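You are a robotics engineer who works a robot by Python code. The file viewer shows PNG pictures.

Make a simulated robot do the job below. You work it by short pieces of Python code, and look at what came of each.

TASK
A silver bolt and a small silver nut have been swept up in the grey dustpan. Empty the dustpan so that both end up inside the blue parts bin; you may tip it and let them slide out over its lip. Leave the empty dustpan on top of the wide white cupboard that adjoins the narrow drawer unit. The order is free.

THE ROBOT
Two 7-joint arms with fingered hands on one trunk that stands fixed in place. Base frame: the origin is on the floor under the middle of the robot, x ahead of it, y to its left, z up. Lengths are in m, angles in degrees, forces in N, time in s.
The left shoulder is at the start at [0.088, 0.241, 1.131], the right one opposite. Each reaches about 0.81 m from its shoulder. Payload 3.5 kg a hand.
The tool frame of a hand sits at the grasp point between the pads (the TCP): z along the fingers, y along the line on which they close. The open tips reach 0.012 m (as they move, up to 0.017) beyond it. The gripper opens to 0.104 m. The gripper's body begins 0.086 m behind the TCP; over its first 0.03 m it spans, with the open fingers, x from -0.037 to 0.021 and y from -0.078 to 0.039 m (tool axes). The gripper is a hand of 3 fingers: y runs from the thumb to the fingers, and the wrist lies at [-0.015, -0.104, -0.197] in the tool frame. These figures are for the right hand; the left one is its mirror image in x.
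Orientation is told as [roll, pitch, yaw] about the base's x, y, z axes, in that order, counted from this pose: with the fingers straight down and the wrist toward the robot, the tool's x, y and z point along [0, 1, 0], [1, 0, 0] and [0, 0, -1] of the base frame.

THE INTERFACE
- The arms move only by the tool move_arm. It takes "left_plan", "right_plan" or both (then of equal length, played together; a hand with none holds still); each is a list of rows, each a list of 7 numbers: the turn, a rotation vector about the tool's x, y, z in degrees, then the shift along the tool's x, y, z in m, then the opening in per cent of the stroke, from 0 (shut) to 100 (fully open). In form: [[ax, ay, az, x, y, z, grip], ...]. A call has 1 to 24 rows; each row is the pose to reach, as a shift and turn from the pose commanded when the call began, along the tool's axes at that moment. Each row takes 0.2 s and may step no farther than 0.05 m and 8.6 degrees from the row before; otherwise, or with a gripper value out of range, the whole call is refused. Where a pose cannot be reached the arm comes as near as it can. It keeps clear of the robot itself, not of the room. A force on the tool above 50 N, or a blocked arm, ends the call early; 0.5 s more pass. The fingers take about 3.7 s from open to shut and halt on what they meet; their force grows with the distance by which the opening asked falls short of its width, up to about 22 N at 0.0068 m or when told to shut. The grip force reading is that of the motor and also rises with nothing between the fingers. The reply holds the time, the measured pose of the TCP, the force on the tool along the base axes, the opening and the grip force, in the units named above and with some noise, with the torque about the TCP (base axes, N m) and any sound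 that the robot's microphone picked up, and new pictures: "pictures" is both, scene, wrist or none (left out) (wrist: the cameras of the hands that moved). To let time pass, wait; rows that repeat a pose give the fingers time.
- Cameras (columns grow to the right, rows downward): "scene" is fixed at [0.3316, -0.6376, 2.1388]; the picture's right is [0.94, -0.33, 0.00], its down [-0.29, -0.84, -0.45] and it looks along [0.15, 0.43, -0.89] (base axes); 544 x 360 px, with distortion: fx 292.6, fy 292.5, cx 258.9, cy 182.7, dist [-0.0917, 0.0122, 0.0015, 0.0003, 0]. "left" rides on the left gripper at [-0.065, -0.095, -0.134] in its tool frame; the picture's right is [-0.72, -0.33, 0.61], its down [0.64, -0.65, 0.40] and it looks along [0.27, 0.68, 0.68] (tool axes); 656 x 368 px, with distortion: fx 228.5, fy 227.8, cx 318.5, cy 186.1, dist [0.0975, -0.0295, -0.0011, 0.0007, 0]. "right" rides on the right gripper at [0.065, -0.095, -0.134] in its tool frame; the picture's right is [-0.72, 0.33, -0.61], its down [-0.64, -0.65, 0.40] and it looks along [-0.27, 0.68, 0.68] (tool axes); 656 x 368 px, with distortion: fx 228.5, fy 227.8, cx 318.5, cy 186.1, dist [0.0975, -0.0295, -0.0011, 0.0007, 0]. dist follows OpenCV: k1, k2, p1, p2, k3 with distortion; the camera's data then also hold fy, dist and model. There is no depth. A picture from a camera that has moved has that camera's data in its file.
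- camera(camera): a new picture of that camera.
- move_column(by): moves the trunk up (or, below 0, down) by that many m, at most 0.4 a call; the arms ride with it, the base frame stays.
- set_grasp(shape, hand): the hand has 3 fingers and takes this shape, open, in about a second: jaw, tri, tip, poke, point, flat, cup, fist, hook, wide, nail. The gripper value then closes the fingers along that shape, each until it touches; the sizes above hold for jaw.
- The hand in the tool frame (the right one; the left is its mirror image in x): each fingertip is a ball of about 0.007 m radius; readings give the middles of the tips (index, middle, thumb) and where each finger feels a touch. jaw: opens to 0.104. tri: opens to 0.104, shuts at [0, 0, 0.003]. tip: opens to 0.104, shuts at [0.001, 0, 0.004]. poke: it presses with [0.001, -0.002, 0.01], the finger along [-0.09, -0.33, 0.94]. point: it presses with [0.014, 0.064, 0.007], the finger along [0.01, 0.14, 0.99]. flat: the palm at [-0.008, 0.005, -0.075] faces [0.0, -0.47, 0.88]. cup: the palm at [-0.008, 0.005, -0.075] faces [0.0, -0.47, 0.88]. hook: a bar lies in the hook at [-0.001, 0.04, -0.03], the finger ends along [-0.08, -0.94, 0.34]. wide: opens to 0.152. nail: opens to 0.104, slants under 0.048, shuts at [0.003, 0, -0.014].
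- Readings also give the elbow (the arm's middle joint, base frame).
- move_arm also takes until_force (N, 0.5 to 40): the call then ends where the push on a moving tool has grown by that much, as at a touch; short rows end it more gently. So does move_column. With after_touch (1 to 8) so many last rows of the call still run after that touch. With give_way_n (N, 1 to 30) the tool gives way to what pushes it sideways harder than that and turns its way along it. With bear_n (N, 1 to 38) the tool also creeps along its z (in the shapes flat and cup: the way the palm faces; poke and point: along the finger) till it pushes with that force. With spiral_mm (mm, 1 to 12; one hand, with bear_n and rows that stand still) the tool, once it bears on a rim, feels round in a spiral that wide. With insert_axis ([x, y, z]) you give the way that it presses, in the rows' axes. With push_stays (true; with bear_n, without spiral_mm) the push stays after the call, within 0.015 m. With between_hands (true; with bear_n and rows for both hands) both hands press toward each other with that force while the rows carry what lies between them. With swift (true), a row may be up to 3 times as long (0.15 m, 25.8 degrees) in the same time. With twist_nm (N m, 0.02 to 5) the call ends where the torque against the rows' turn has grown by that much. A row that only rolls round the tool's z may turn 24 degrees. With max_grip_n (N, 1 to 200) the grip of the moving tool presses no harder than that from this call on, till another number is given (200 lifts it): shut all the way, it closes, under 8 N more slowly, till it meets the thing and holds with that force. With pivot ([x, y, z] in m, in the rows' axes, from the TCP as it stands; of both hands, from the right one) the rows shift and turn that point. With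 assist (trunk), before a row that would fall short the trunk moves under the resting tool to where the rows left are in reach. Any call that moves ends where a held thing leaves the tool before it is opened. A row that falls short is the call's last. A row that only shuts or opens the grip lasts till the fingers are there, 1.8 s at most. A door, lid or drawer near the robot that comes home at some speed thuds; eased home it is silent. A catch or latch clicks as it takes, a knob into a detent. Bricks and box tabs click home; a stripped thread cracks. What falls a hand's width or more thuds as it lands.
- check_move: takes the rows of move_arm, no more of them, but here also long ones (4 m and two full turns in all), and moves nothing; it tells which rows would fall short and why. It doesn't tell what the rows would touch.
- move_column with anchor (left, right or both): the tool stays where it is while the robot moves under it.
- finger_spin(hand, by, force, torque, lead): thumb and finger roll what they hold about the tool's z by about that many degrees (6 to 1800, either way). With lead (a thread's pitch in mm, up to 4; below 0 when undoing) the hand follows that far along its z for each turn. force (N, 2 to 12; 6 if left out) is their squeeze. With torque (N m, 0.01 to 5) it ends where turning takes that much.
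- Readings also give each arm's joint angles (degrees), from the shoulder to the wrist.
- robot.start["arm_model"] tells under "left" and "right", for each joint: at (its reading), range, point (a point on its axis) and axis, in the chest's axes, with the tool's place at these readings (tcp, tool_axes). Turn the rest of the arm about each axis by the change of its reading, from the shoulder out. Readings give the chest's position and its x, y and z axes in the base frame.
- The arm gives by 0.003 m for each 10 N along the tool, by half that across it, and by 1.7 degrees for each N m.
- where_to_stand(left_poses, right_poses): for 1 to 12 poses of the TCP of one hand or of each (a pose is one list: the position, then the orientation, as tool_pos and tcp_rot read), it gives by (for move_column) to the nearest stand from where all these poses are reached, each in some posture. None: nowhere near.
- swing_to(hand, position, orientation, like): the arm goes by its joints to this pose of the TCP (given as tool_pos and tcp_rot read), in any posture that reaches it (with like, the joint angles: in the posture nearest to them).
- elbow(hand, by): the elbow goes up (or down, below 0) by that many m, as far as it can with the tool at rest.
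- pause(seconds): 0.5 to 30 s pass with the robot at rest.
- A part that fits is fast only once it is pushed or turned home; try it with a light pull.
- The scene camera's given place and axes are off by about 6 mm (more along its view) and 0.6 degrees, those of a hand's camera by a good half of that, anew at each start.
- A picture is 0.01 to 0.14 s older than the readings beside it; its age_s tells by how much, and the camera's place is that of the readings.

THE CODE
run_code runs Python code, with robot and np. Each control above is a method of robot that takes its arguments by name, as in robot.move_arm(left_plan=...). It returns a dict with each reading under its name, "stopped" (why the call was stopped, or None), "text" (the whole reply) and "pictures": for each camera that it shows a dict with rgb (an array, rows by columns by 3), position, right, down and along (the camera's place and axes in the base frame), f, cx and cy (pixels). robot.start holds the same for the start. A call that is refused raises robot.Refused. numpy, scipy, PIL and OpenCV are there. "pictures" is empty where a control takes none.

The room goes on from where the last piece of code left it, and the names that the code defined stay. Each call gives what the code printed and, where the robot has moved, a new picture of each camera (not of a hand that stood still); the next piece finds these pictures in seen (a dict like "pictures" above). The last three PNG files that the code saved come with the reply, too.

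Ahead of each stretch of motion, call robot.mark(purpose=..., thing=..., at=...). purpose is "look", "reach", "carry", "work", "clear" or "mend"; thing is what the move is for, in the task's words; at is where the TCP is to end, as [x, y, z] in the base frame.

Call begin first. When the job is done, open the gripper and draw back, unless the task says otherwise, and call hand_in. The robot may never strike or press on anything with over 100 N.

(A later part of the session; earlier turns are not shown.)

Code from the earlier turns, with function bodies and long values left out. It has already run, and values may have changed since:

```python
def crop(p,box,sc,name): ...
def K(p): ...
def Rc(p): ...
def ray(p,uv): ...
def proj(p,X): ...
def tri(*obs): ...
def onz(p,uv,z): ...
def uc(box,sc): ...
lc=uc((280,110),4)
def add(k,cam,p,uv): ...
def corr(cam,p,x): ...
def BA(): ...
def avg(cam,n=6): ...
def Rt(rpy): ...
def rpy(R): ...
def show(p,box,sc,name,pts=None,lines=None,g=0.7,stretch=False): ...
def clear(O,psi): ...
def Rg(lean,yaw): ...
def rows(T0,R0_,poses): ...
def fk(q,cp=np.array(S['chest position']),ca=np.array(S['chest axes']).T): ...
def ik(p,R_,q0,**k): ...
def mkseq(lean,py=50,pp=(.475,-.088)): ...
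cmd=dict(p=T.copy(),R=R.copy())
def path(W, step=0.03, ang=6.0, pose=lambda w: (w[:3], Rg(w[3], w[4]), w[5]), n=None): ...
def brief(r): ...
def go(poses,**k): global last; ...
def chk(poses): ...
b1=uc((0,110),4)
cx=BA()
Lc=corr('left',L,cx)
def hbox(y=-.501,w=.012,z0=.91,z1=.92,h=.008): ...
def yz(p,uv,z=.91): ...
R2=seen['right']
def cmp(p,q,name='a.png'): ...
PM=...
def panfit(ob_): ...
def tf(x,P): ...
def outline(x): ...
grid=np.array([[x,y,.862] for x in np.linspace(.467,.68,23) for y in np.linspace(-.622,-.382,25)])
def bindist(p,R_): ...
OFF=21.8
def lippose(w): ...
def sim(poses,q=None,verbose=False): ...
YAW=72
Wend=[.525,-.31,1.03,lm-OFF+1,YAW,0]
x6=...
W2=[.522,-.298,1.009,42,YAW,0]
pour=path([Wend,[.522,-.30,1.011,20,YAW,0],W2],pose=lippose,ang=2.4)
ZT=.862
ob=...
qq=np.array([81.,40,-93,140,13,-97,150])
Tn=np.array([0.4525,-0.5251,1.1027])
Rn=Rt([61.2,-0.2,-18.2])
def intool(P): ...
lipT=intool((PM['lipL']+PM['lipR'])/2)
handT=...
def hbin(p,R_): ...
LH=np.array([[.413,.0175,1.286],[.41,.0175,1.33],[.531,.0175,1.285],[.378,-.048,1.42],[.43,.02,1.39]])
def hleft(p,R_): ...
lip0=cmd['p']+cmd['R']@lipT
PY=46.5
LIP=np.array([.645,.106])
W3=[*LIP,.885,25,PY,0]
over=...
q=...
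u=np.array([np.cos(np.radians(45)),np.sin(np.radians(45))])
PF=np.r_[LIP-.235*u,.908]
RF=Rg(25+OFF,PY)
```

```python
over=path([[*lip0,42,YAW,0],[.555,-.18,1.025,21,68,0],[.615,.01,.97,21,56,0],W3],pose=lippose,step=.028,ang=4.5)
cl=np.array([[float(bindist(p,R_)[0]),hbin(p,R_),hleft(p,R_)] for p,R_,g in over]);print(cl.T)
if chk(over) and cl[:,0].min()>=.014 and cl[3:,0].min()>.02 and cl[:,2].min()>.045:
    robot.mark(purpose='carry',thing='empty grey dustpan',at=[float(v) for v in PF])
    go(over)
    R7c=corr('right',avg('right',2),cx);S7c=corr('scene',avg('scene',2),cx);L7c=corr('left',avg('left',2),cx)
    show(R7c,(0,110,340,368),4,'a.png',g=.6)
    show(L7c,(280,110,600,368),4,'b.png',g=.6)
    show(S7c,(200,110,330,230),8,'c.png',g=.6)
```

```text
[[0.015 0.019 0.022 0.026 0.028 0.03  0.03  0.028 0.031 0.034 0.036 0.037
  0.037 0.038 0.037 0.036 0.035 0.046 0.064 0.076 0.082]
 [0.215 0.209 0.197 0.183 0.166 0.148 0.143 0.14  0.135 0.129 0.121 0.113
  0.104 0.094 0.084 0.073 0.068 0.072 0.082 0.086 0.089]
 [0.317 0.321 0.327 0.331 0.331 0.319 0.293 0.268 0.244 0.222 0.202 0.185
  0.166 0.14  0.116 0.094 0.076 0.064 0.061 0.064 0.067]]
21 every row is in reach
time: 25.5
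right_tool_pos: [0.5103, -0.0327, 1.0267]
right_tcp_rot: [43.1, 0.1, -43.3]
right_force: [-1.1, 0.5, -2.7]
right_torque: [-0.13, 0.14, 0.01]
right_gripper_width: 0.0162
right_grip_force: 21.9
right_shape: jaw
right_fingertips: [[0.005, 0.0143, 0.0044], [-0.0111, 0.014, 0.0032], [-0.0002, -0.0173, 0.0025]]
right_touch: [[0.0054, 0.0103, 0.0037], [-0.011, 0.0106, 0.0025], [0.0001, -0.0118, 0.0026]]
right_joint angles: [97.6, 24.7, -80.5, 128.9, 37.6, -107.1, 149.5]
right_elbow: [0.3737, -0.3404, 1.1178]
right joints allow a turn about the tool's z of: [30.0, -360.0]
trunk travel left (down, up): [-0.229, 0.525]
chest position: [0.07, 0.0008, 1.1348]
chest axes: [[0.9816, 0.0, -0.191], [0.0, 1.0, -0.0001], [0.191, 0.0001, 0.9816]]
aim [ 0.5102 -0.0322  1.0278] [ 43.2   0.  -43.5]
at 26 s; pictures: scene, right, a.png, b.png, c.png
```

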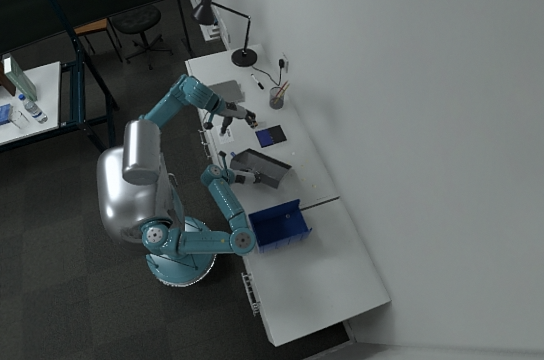

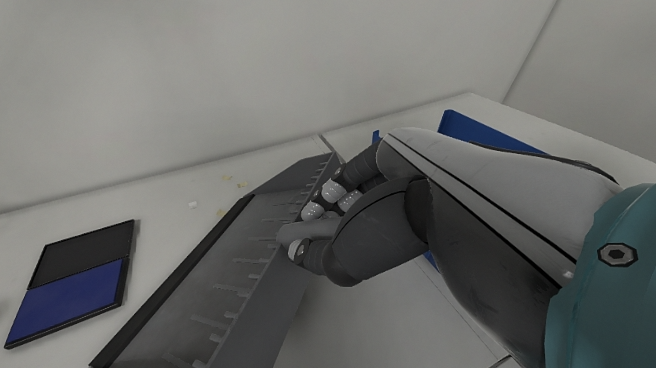

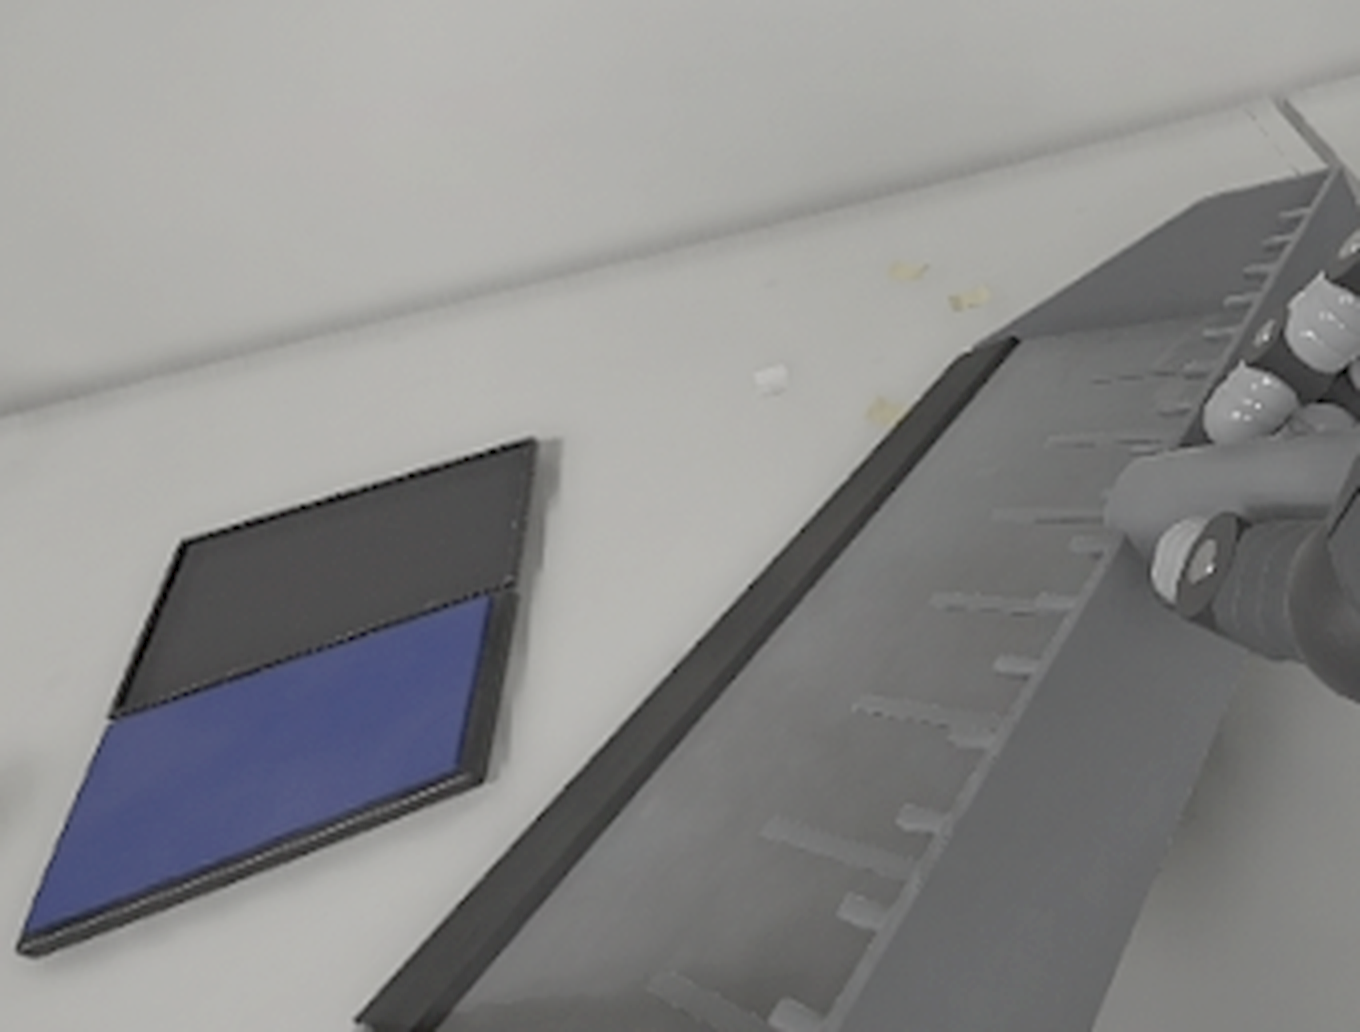

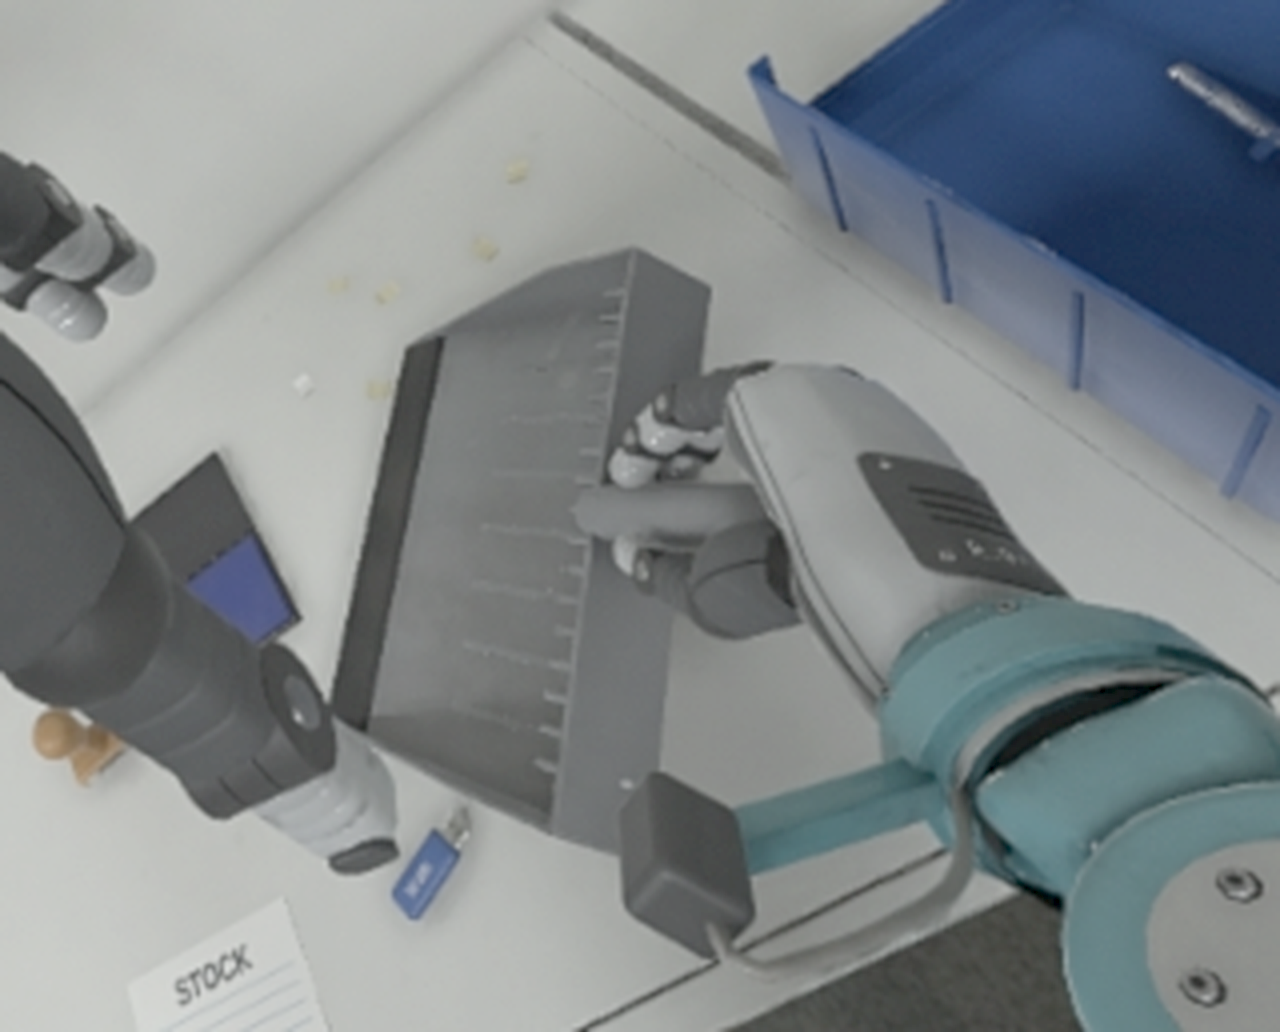

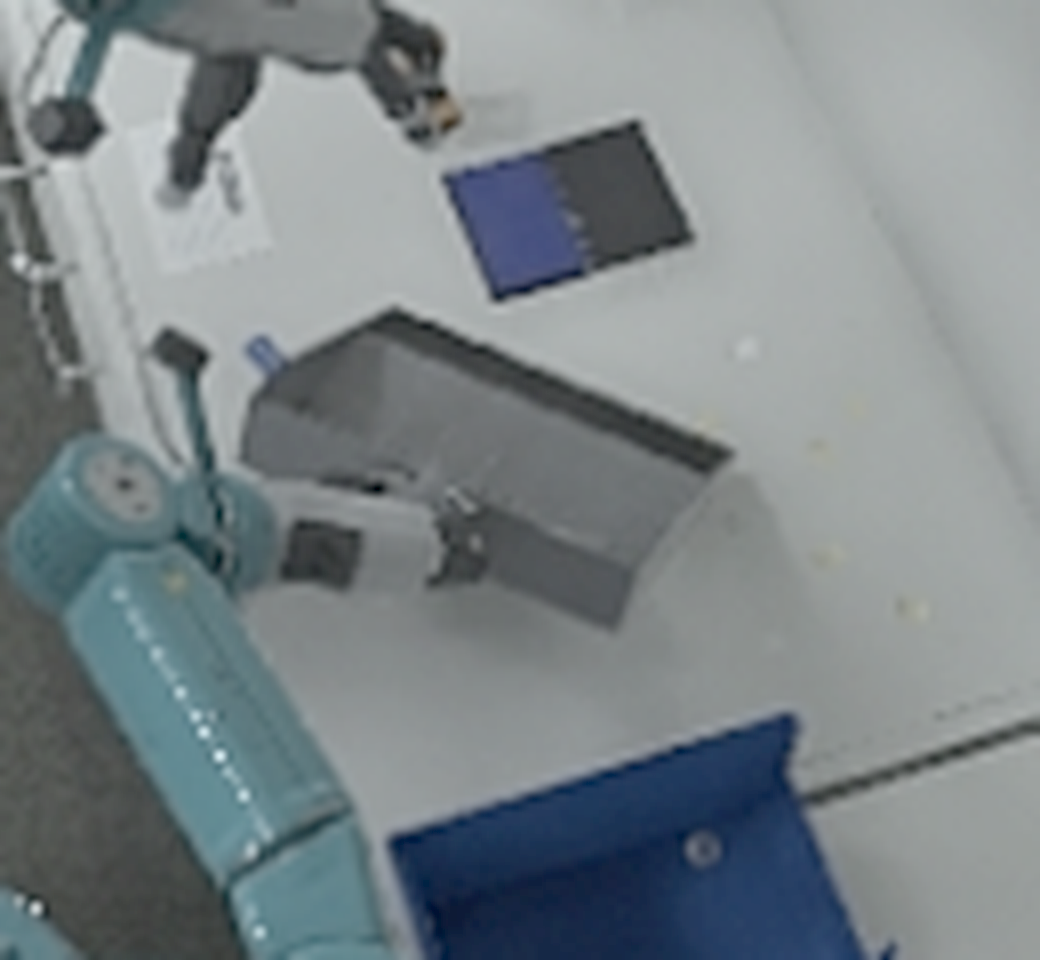

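```python
s7=uc((200,110),8)
x7=panfit([('lipR',R7c,b1(956,358)),('lipL',R7c,b1(355,1020)),('root',R7c,b1(1118,490)),('lipRin',R7c,b1(1021,340)),('backRtop',R7c,b1(1335,166)),('lipL',S7c,s7(393,306)),('lipR',S7c,s7(737,454)),('lipR',L7c,lc(405,348)),('backRtop',L7c,lc(635,249)),('backLtop',L7c,lc(553,833))])
print('c5',onz(R7c,b1(884,412),ZT+.004),'c7',onz(R7c,b1(771,379),ZT+.004))
lipN=tf(x7,(PM['lipL']+PM['lipR'])/2);d=np.array(last['right_tool_pos'])-lipN;print(lipN,d,np.linalg.norm(d))
def bd(X):
    s=np.abs(np.atleast_2d(X)-[.55,-.268,.926])-[.12,.077,.065];return np.linalg.norm(np.maximum(s,0),axis=1).min()
for lf in (46.8,55):
    q=np.array(last['right_joint angles'])
    for t in np.linspace(0,1,5):
        q,e=ik(cmd['p']*(1-t)+PF*t,Rg(46.8+(lf-46.8)*t,PY),q);J=fk(q)[2]
        print(lf,q.round(),J[3].round(3),J[4].round(3),round(bd(J[3]),3),round(bd(np.linspace(J[4]+(J[4]-J[5])*.45,J[5],10)),3))
show(S7c,(190,150,320,270),8,'c.png',g=.6,lines=[[np.array(last['right_elbow'])+.06*np.array([np.cos(t),np.sin(t),0]) for t in np.linspace(0,6.3,30)]])
```

```text
res 1.78 rpy [ 1.  25.3 45.4] grip pt [ 0.508  -0.0309  1.024 ]
lipL [0.5604 0.1917 0.8849]
lipR [0.7288 0.0216 0.882 ]
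hole [ 0.4547 -0.086   1.0729]
hole in tool [-0.0246 -0.004  -0.0863]
c5 [0.7259 0.0573 0.866 ] c7 [0.7692 0.0998 0.866 ]
[0.64456621 0.10666117 0.88342841] [-0.13426621 -0.13936117  0.14327159] 0.24078143426537424
46.8 [  98.   25.  -80.  129.   38. -108.  150.] [ 0.375 -0.34   1.12 ] [ 0.381 -0.248  1.134] 0.14 0.134
46.8 [  95.   26.  -84.  132.   33. -107.  152.] [ 0.371 -0.348  1.103] [ 0.375 -0.255  1.111] 0.126 0.115
46.8 [  92.   28.  -88.  134.   28. -106.  154.] [ 0.366 -0.356  1.086] [ 0.369 -0.262  1.088] 0.115 0.099
46.8 [  88.   29.  -92.  135.   23. -105.  156.] [ 0.359 -0.363  1.069] [ 0.362 -0.269  1.065] 0.107 0.085
46.8 [  85.   31.  -97.  136.   17. -104.  158.] [ 0.352 -0.369  1.053] [ 0.354 -0.276  1.043] 0.103 0.076
55 [  98.   25.  -80.  129.   38. -108.  150.] [ 0.375 -0.34   1.12 ] [ 0.381 -0.248  1.134] 0.14 0.134
55 [  95.   26.  -83.  131.   36. -108.  151.] [ 0.373 -0.344  1.106] [ 0.378 -0.252  1.115] 0.128 0.119
55 [  93.   26.  -87.  132.   33. -107.  152.] [ 0.37  -0.349  1.092] [ 0.374 -0.255  1.096] 0.118 0.104
55 [  90.   27.  -90.  133.   30. -107.  152.] [ 0.366 -0.352  1.079] [ 0.37  -0.259  1.078] 0.109 0.091
55 [  88.   28.  -94.  133.   28. -106.  153.] [ 0.362 -0.355  1.065] [ 0.366 -0.262  1.059] 0.102 0.079
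at 26 s; pictures: c.png
```

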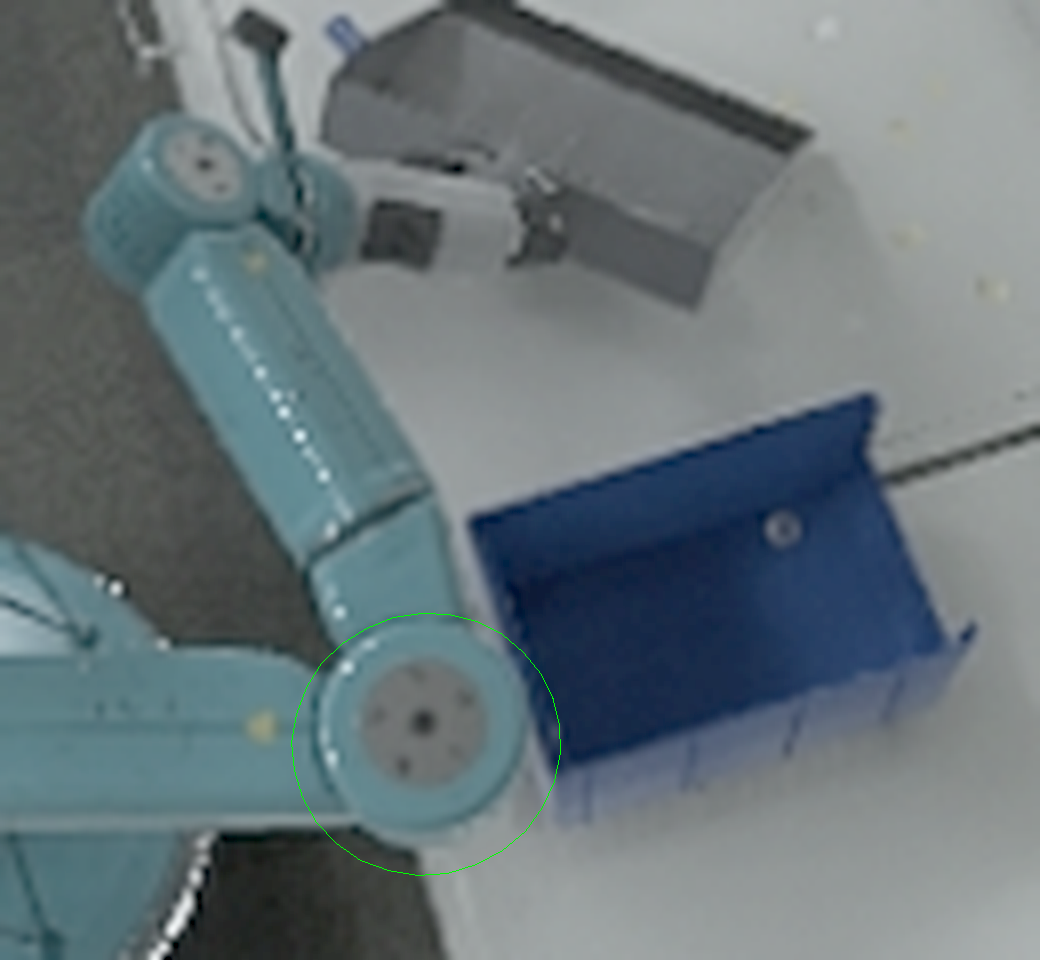

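```python
uh=-d[:2]/np.linalg.norm(d[:2]);rad=np.linalg.norm(d)
def arc(z): return [*(lipN[:2]-uh*np.sqrt(rad**2-(z-.8633)**2)),z]
down=path([[*cmd['p'],46.8,PY,0],[*arc(1.0066),46.8,PY,0],[*arc(.975),47,PY,0],[*arc(.94),47.5,PY,0],[*arc(.909),48,PY,0]],step=.012)
if chk(down):
    go(down)
    show(avg('left',2),(280,110,600,368),4,'b.png',g=.6)
    R8=avg('right',2);cmp(R2,R8)
```

```text
13 every row is in reach
time: 28.4
right_tool_pos: [0.4804, -0.0645, 0.9092]
right_tcp_rot: [41.9, 0.1, -43.4]
right_force: [0.6, 0.1, 0.9]
right_torque: [0.0, -0.11, -0.02]
right_gripper_width: 0.0162
right_grip_force: 22.2
right_shape: jaw
right_fingertips: [[0.005, 0.0143, 0.0044], [-0.0113, 0.0153, 0.0037], [-0.0002, -0.0173, 0.0025]]
right_touch: [[0.004, 0.0097, 0.0046], [-0.011, 0.0102, 0.0041], [0.0, -0.0122, 0.0021]]
right_joint angles: [86.4, 31.1, -96.5, 135.3, 19.1, -102.9, 157.2]
right_elbow: [0.3547, -0.3711, 1.0609]
right joints allow a turn about the tool's z of: [30.0, -120.0]
trunk travel left (down, up): [-0.229, 0.525]
chest position: [0.0697, 0.0007, 1.1344]
chest axes: [[0.9816, 0.0, -0.191], [0.0, 1.0, 0.0], [0.191, 0.0, 0.9816]]
aim [ 0.4805 -0.0636  0.909 ] [ 42.    0.  -43.5]
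at 28 s; pictures: scene, right, b.png, a.png
```

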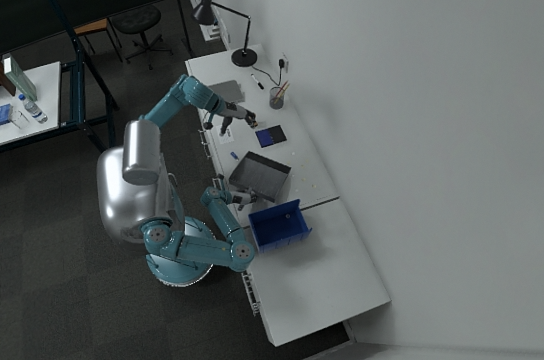

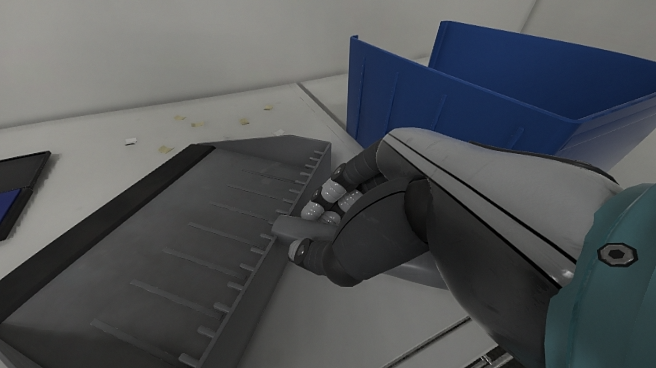

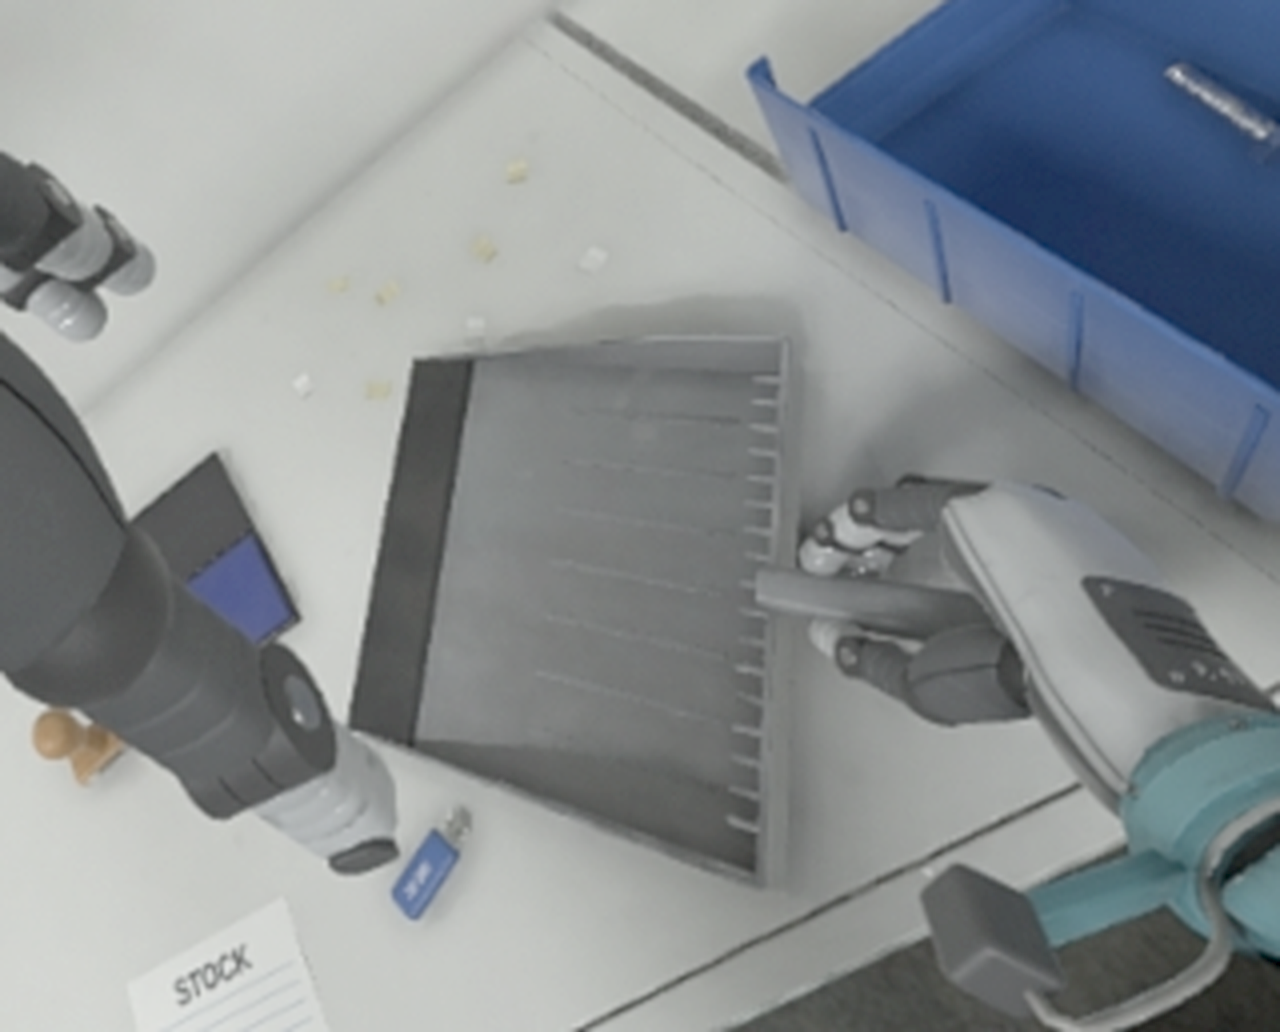

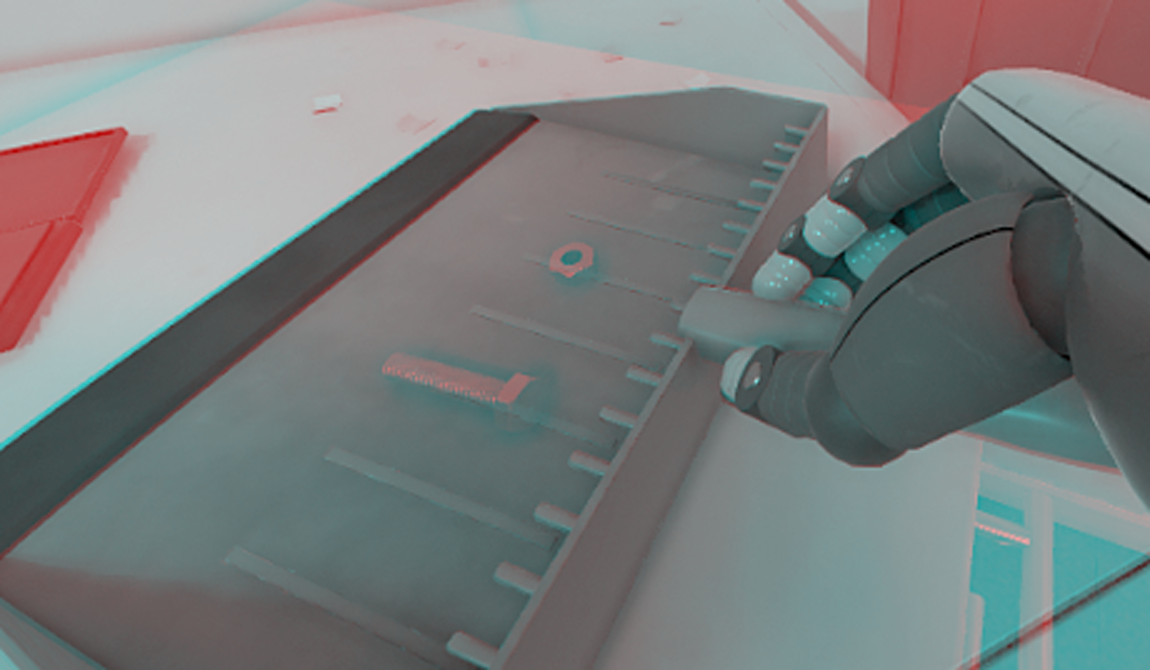

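```python
p0=cmd['p'].copy();E=[.49,-.14,1.09]
up=path([[*p0,48,PY,50],[p0[0]+.002,p0[1],.985,48,PY,62],[.49,-.09,1.05,48,50,85],[*E,48,56,100]],step=.022)
plan=[(p0,cmd['R'],50)]+up
print(np.array([[hbin(p,R_),hleft(p,R_)] for p,R_,g in plan]).T)
if chk(plan):
    robot.mark(purpose='clear',thing='empty grey dustpan',at=E)
    go(plan)
    show(avg('scene',3),(200,110,350,270),6,'c.png',g=.6)
    show(avg('left',2),(280,20,656,368),3,'b.png',g=.6)
```

```text
[[0.024 0.024 0.024 0.028 0.033 0.046 0.051 0.055 0.057 0.063 0.071 0.077
  0.08 ]
 [0.19  0.183 0.17  0.149 0.129 0.109 0.092 0.08  0.073 0.075 0.085 0.095
  0.1  ]]
13 every row is in reach
time: 32.7
right_tool_pos: [0.4883, -0.1397, 1.0893]
right_tcp_rot: [41.8, -0.1, -34.0]
right_force: [0.2, 0.0, 0.5]
right_torque: [0.02, -0.01, -0.01]
right_gripper_width: 0.0987
right_grip_force: 0.0
right_shape: jaw
right_fingertips: [[0.006, 0.0586, 0.003], [-0.0108, 0.0584, 0.0043], [-0.0001, -0.0608, 0.0016]]
right_joint angles: [101.9, 53.1, -66.5, 139.3, 56.4, -92.2, 128.9]
right_elbow: [0.2891, -0.4674, 1.1455]
right joints allow a turn about the tool's z of: [50.0, -70.0]
trunk travel left (down, up): [-0.229, 0.525]
chest position: [0.0694, 0.0012, 1.1361]
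chest axes: [[0.9815, -0.0001, -0.1915], [0.0, 1.0, -0.0001], [0.1915, 0.0001, 0.9815]]
aim [ 0.49 -0.14  1.09] [ 42.   0. -34.]
at 33 s; pictures: scene, right, c.png, b.png
```

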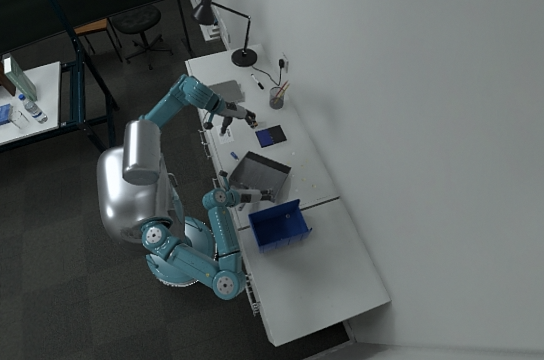

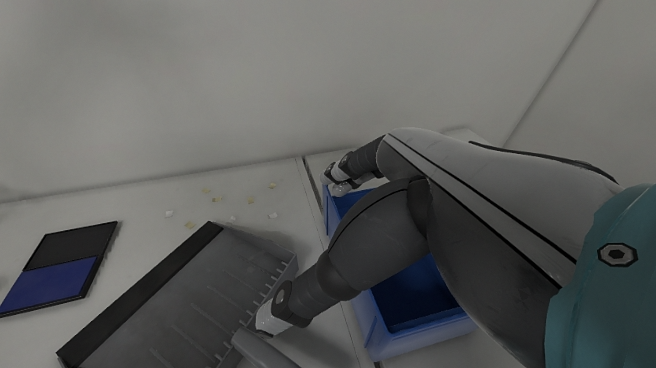

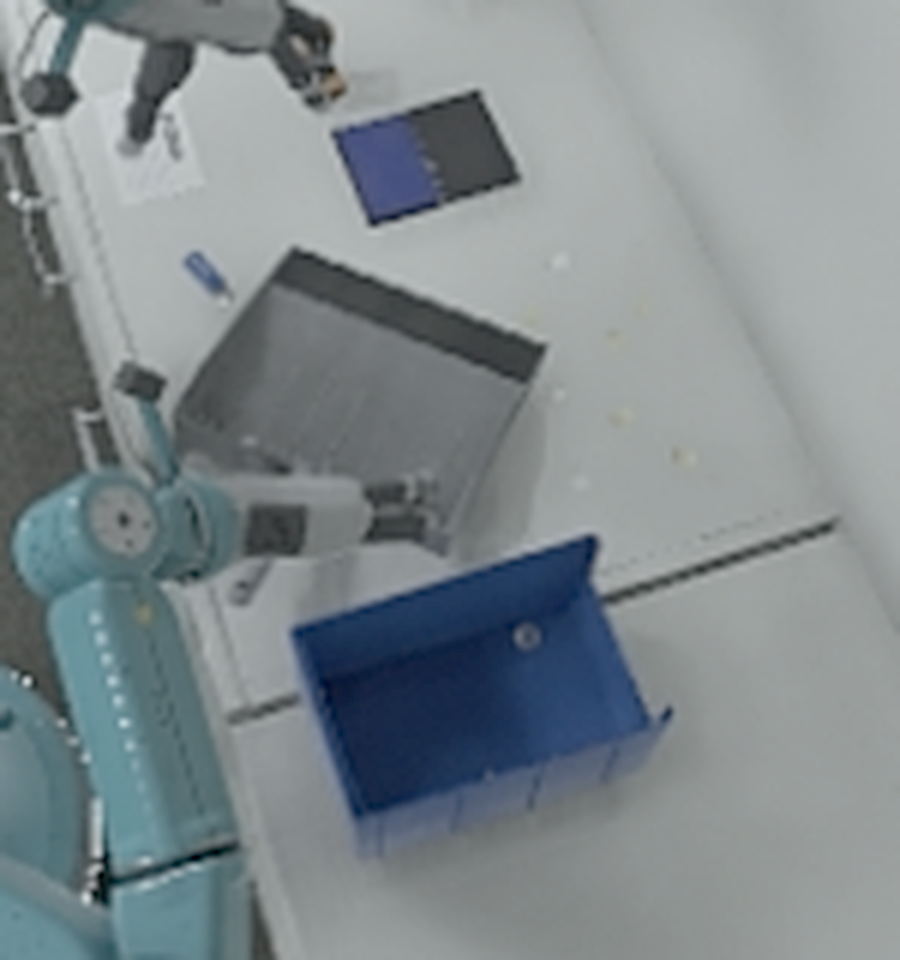

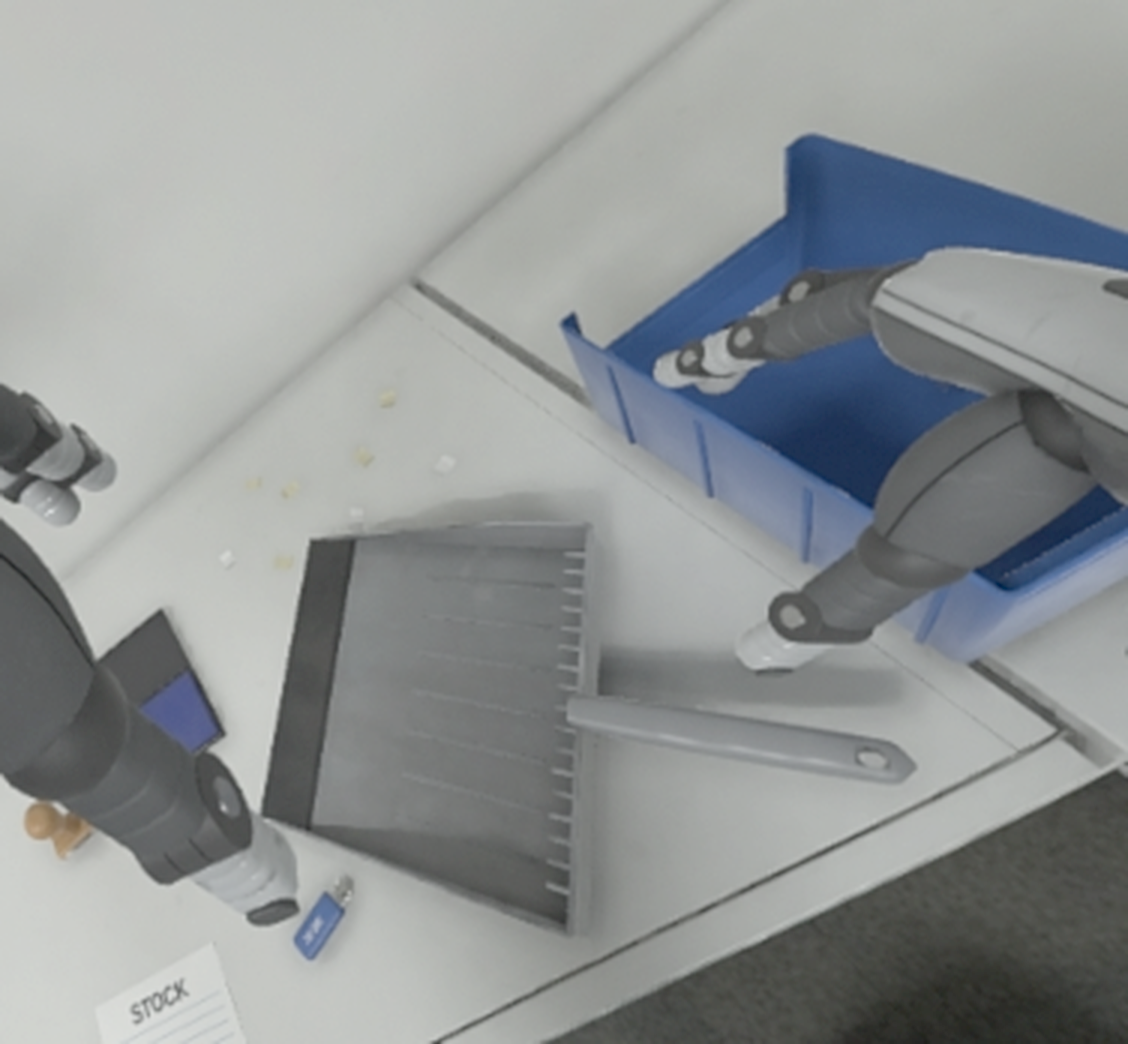

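Request:
hand_in()

```text
Handed in.
```

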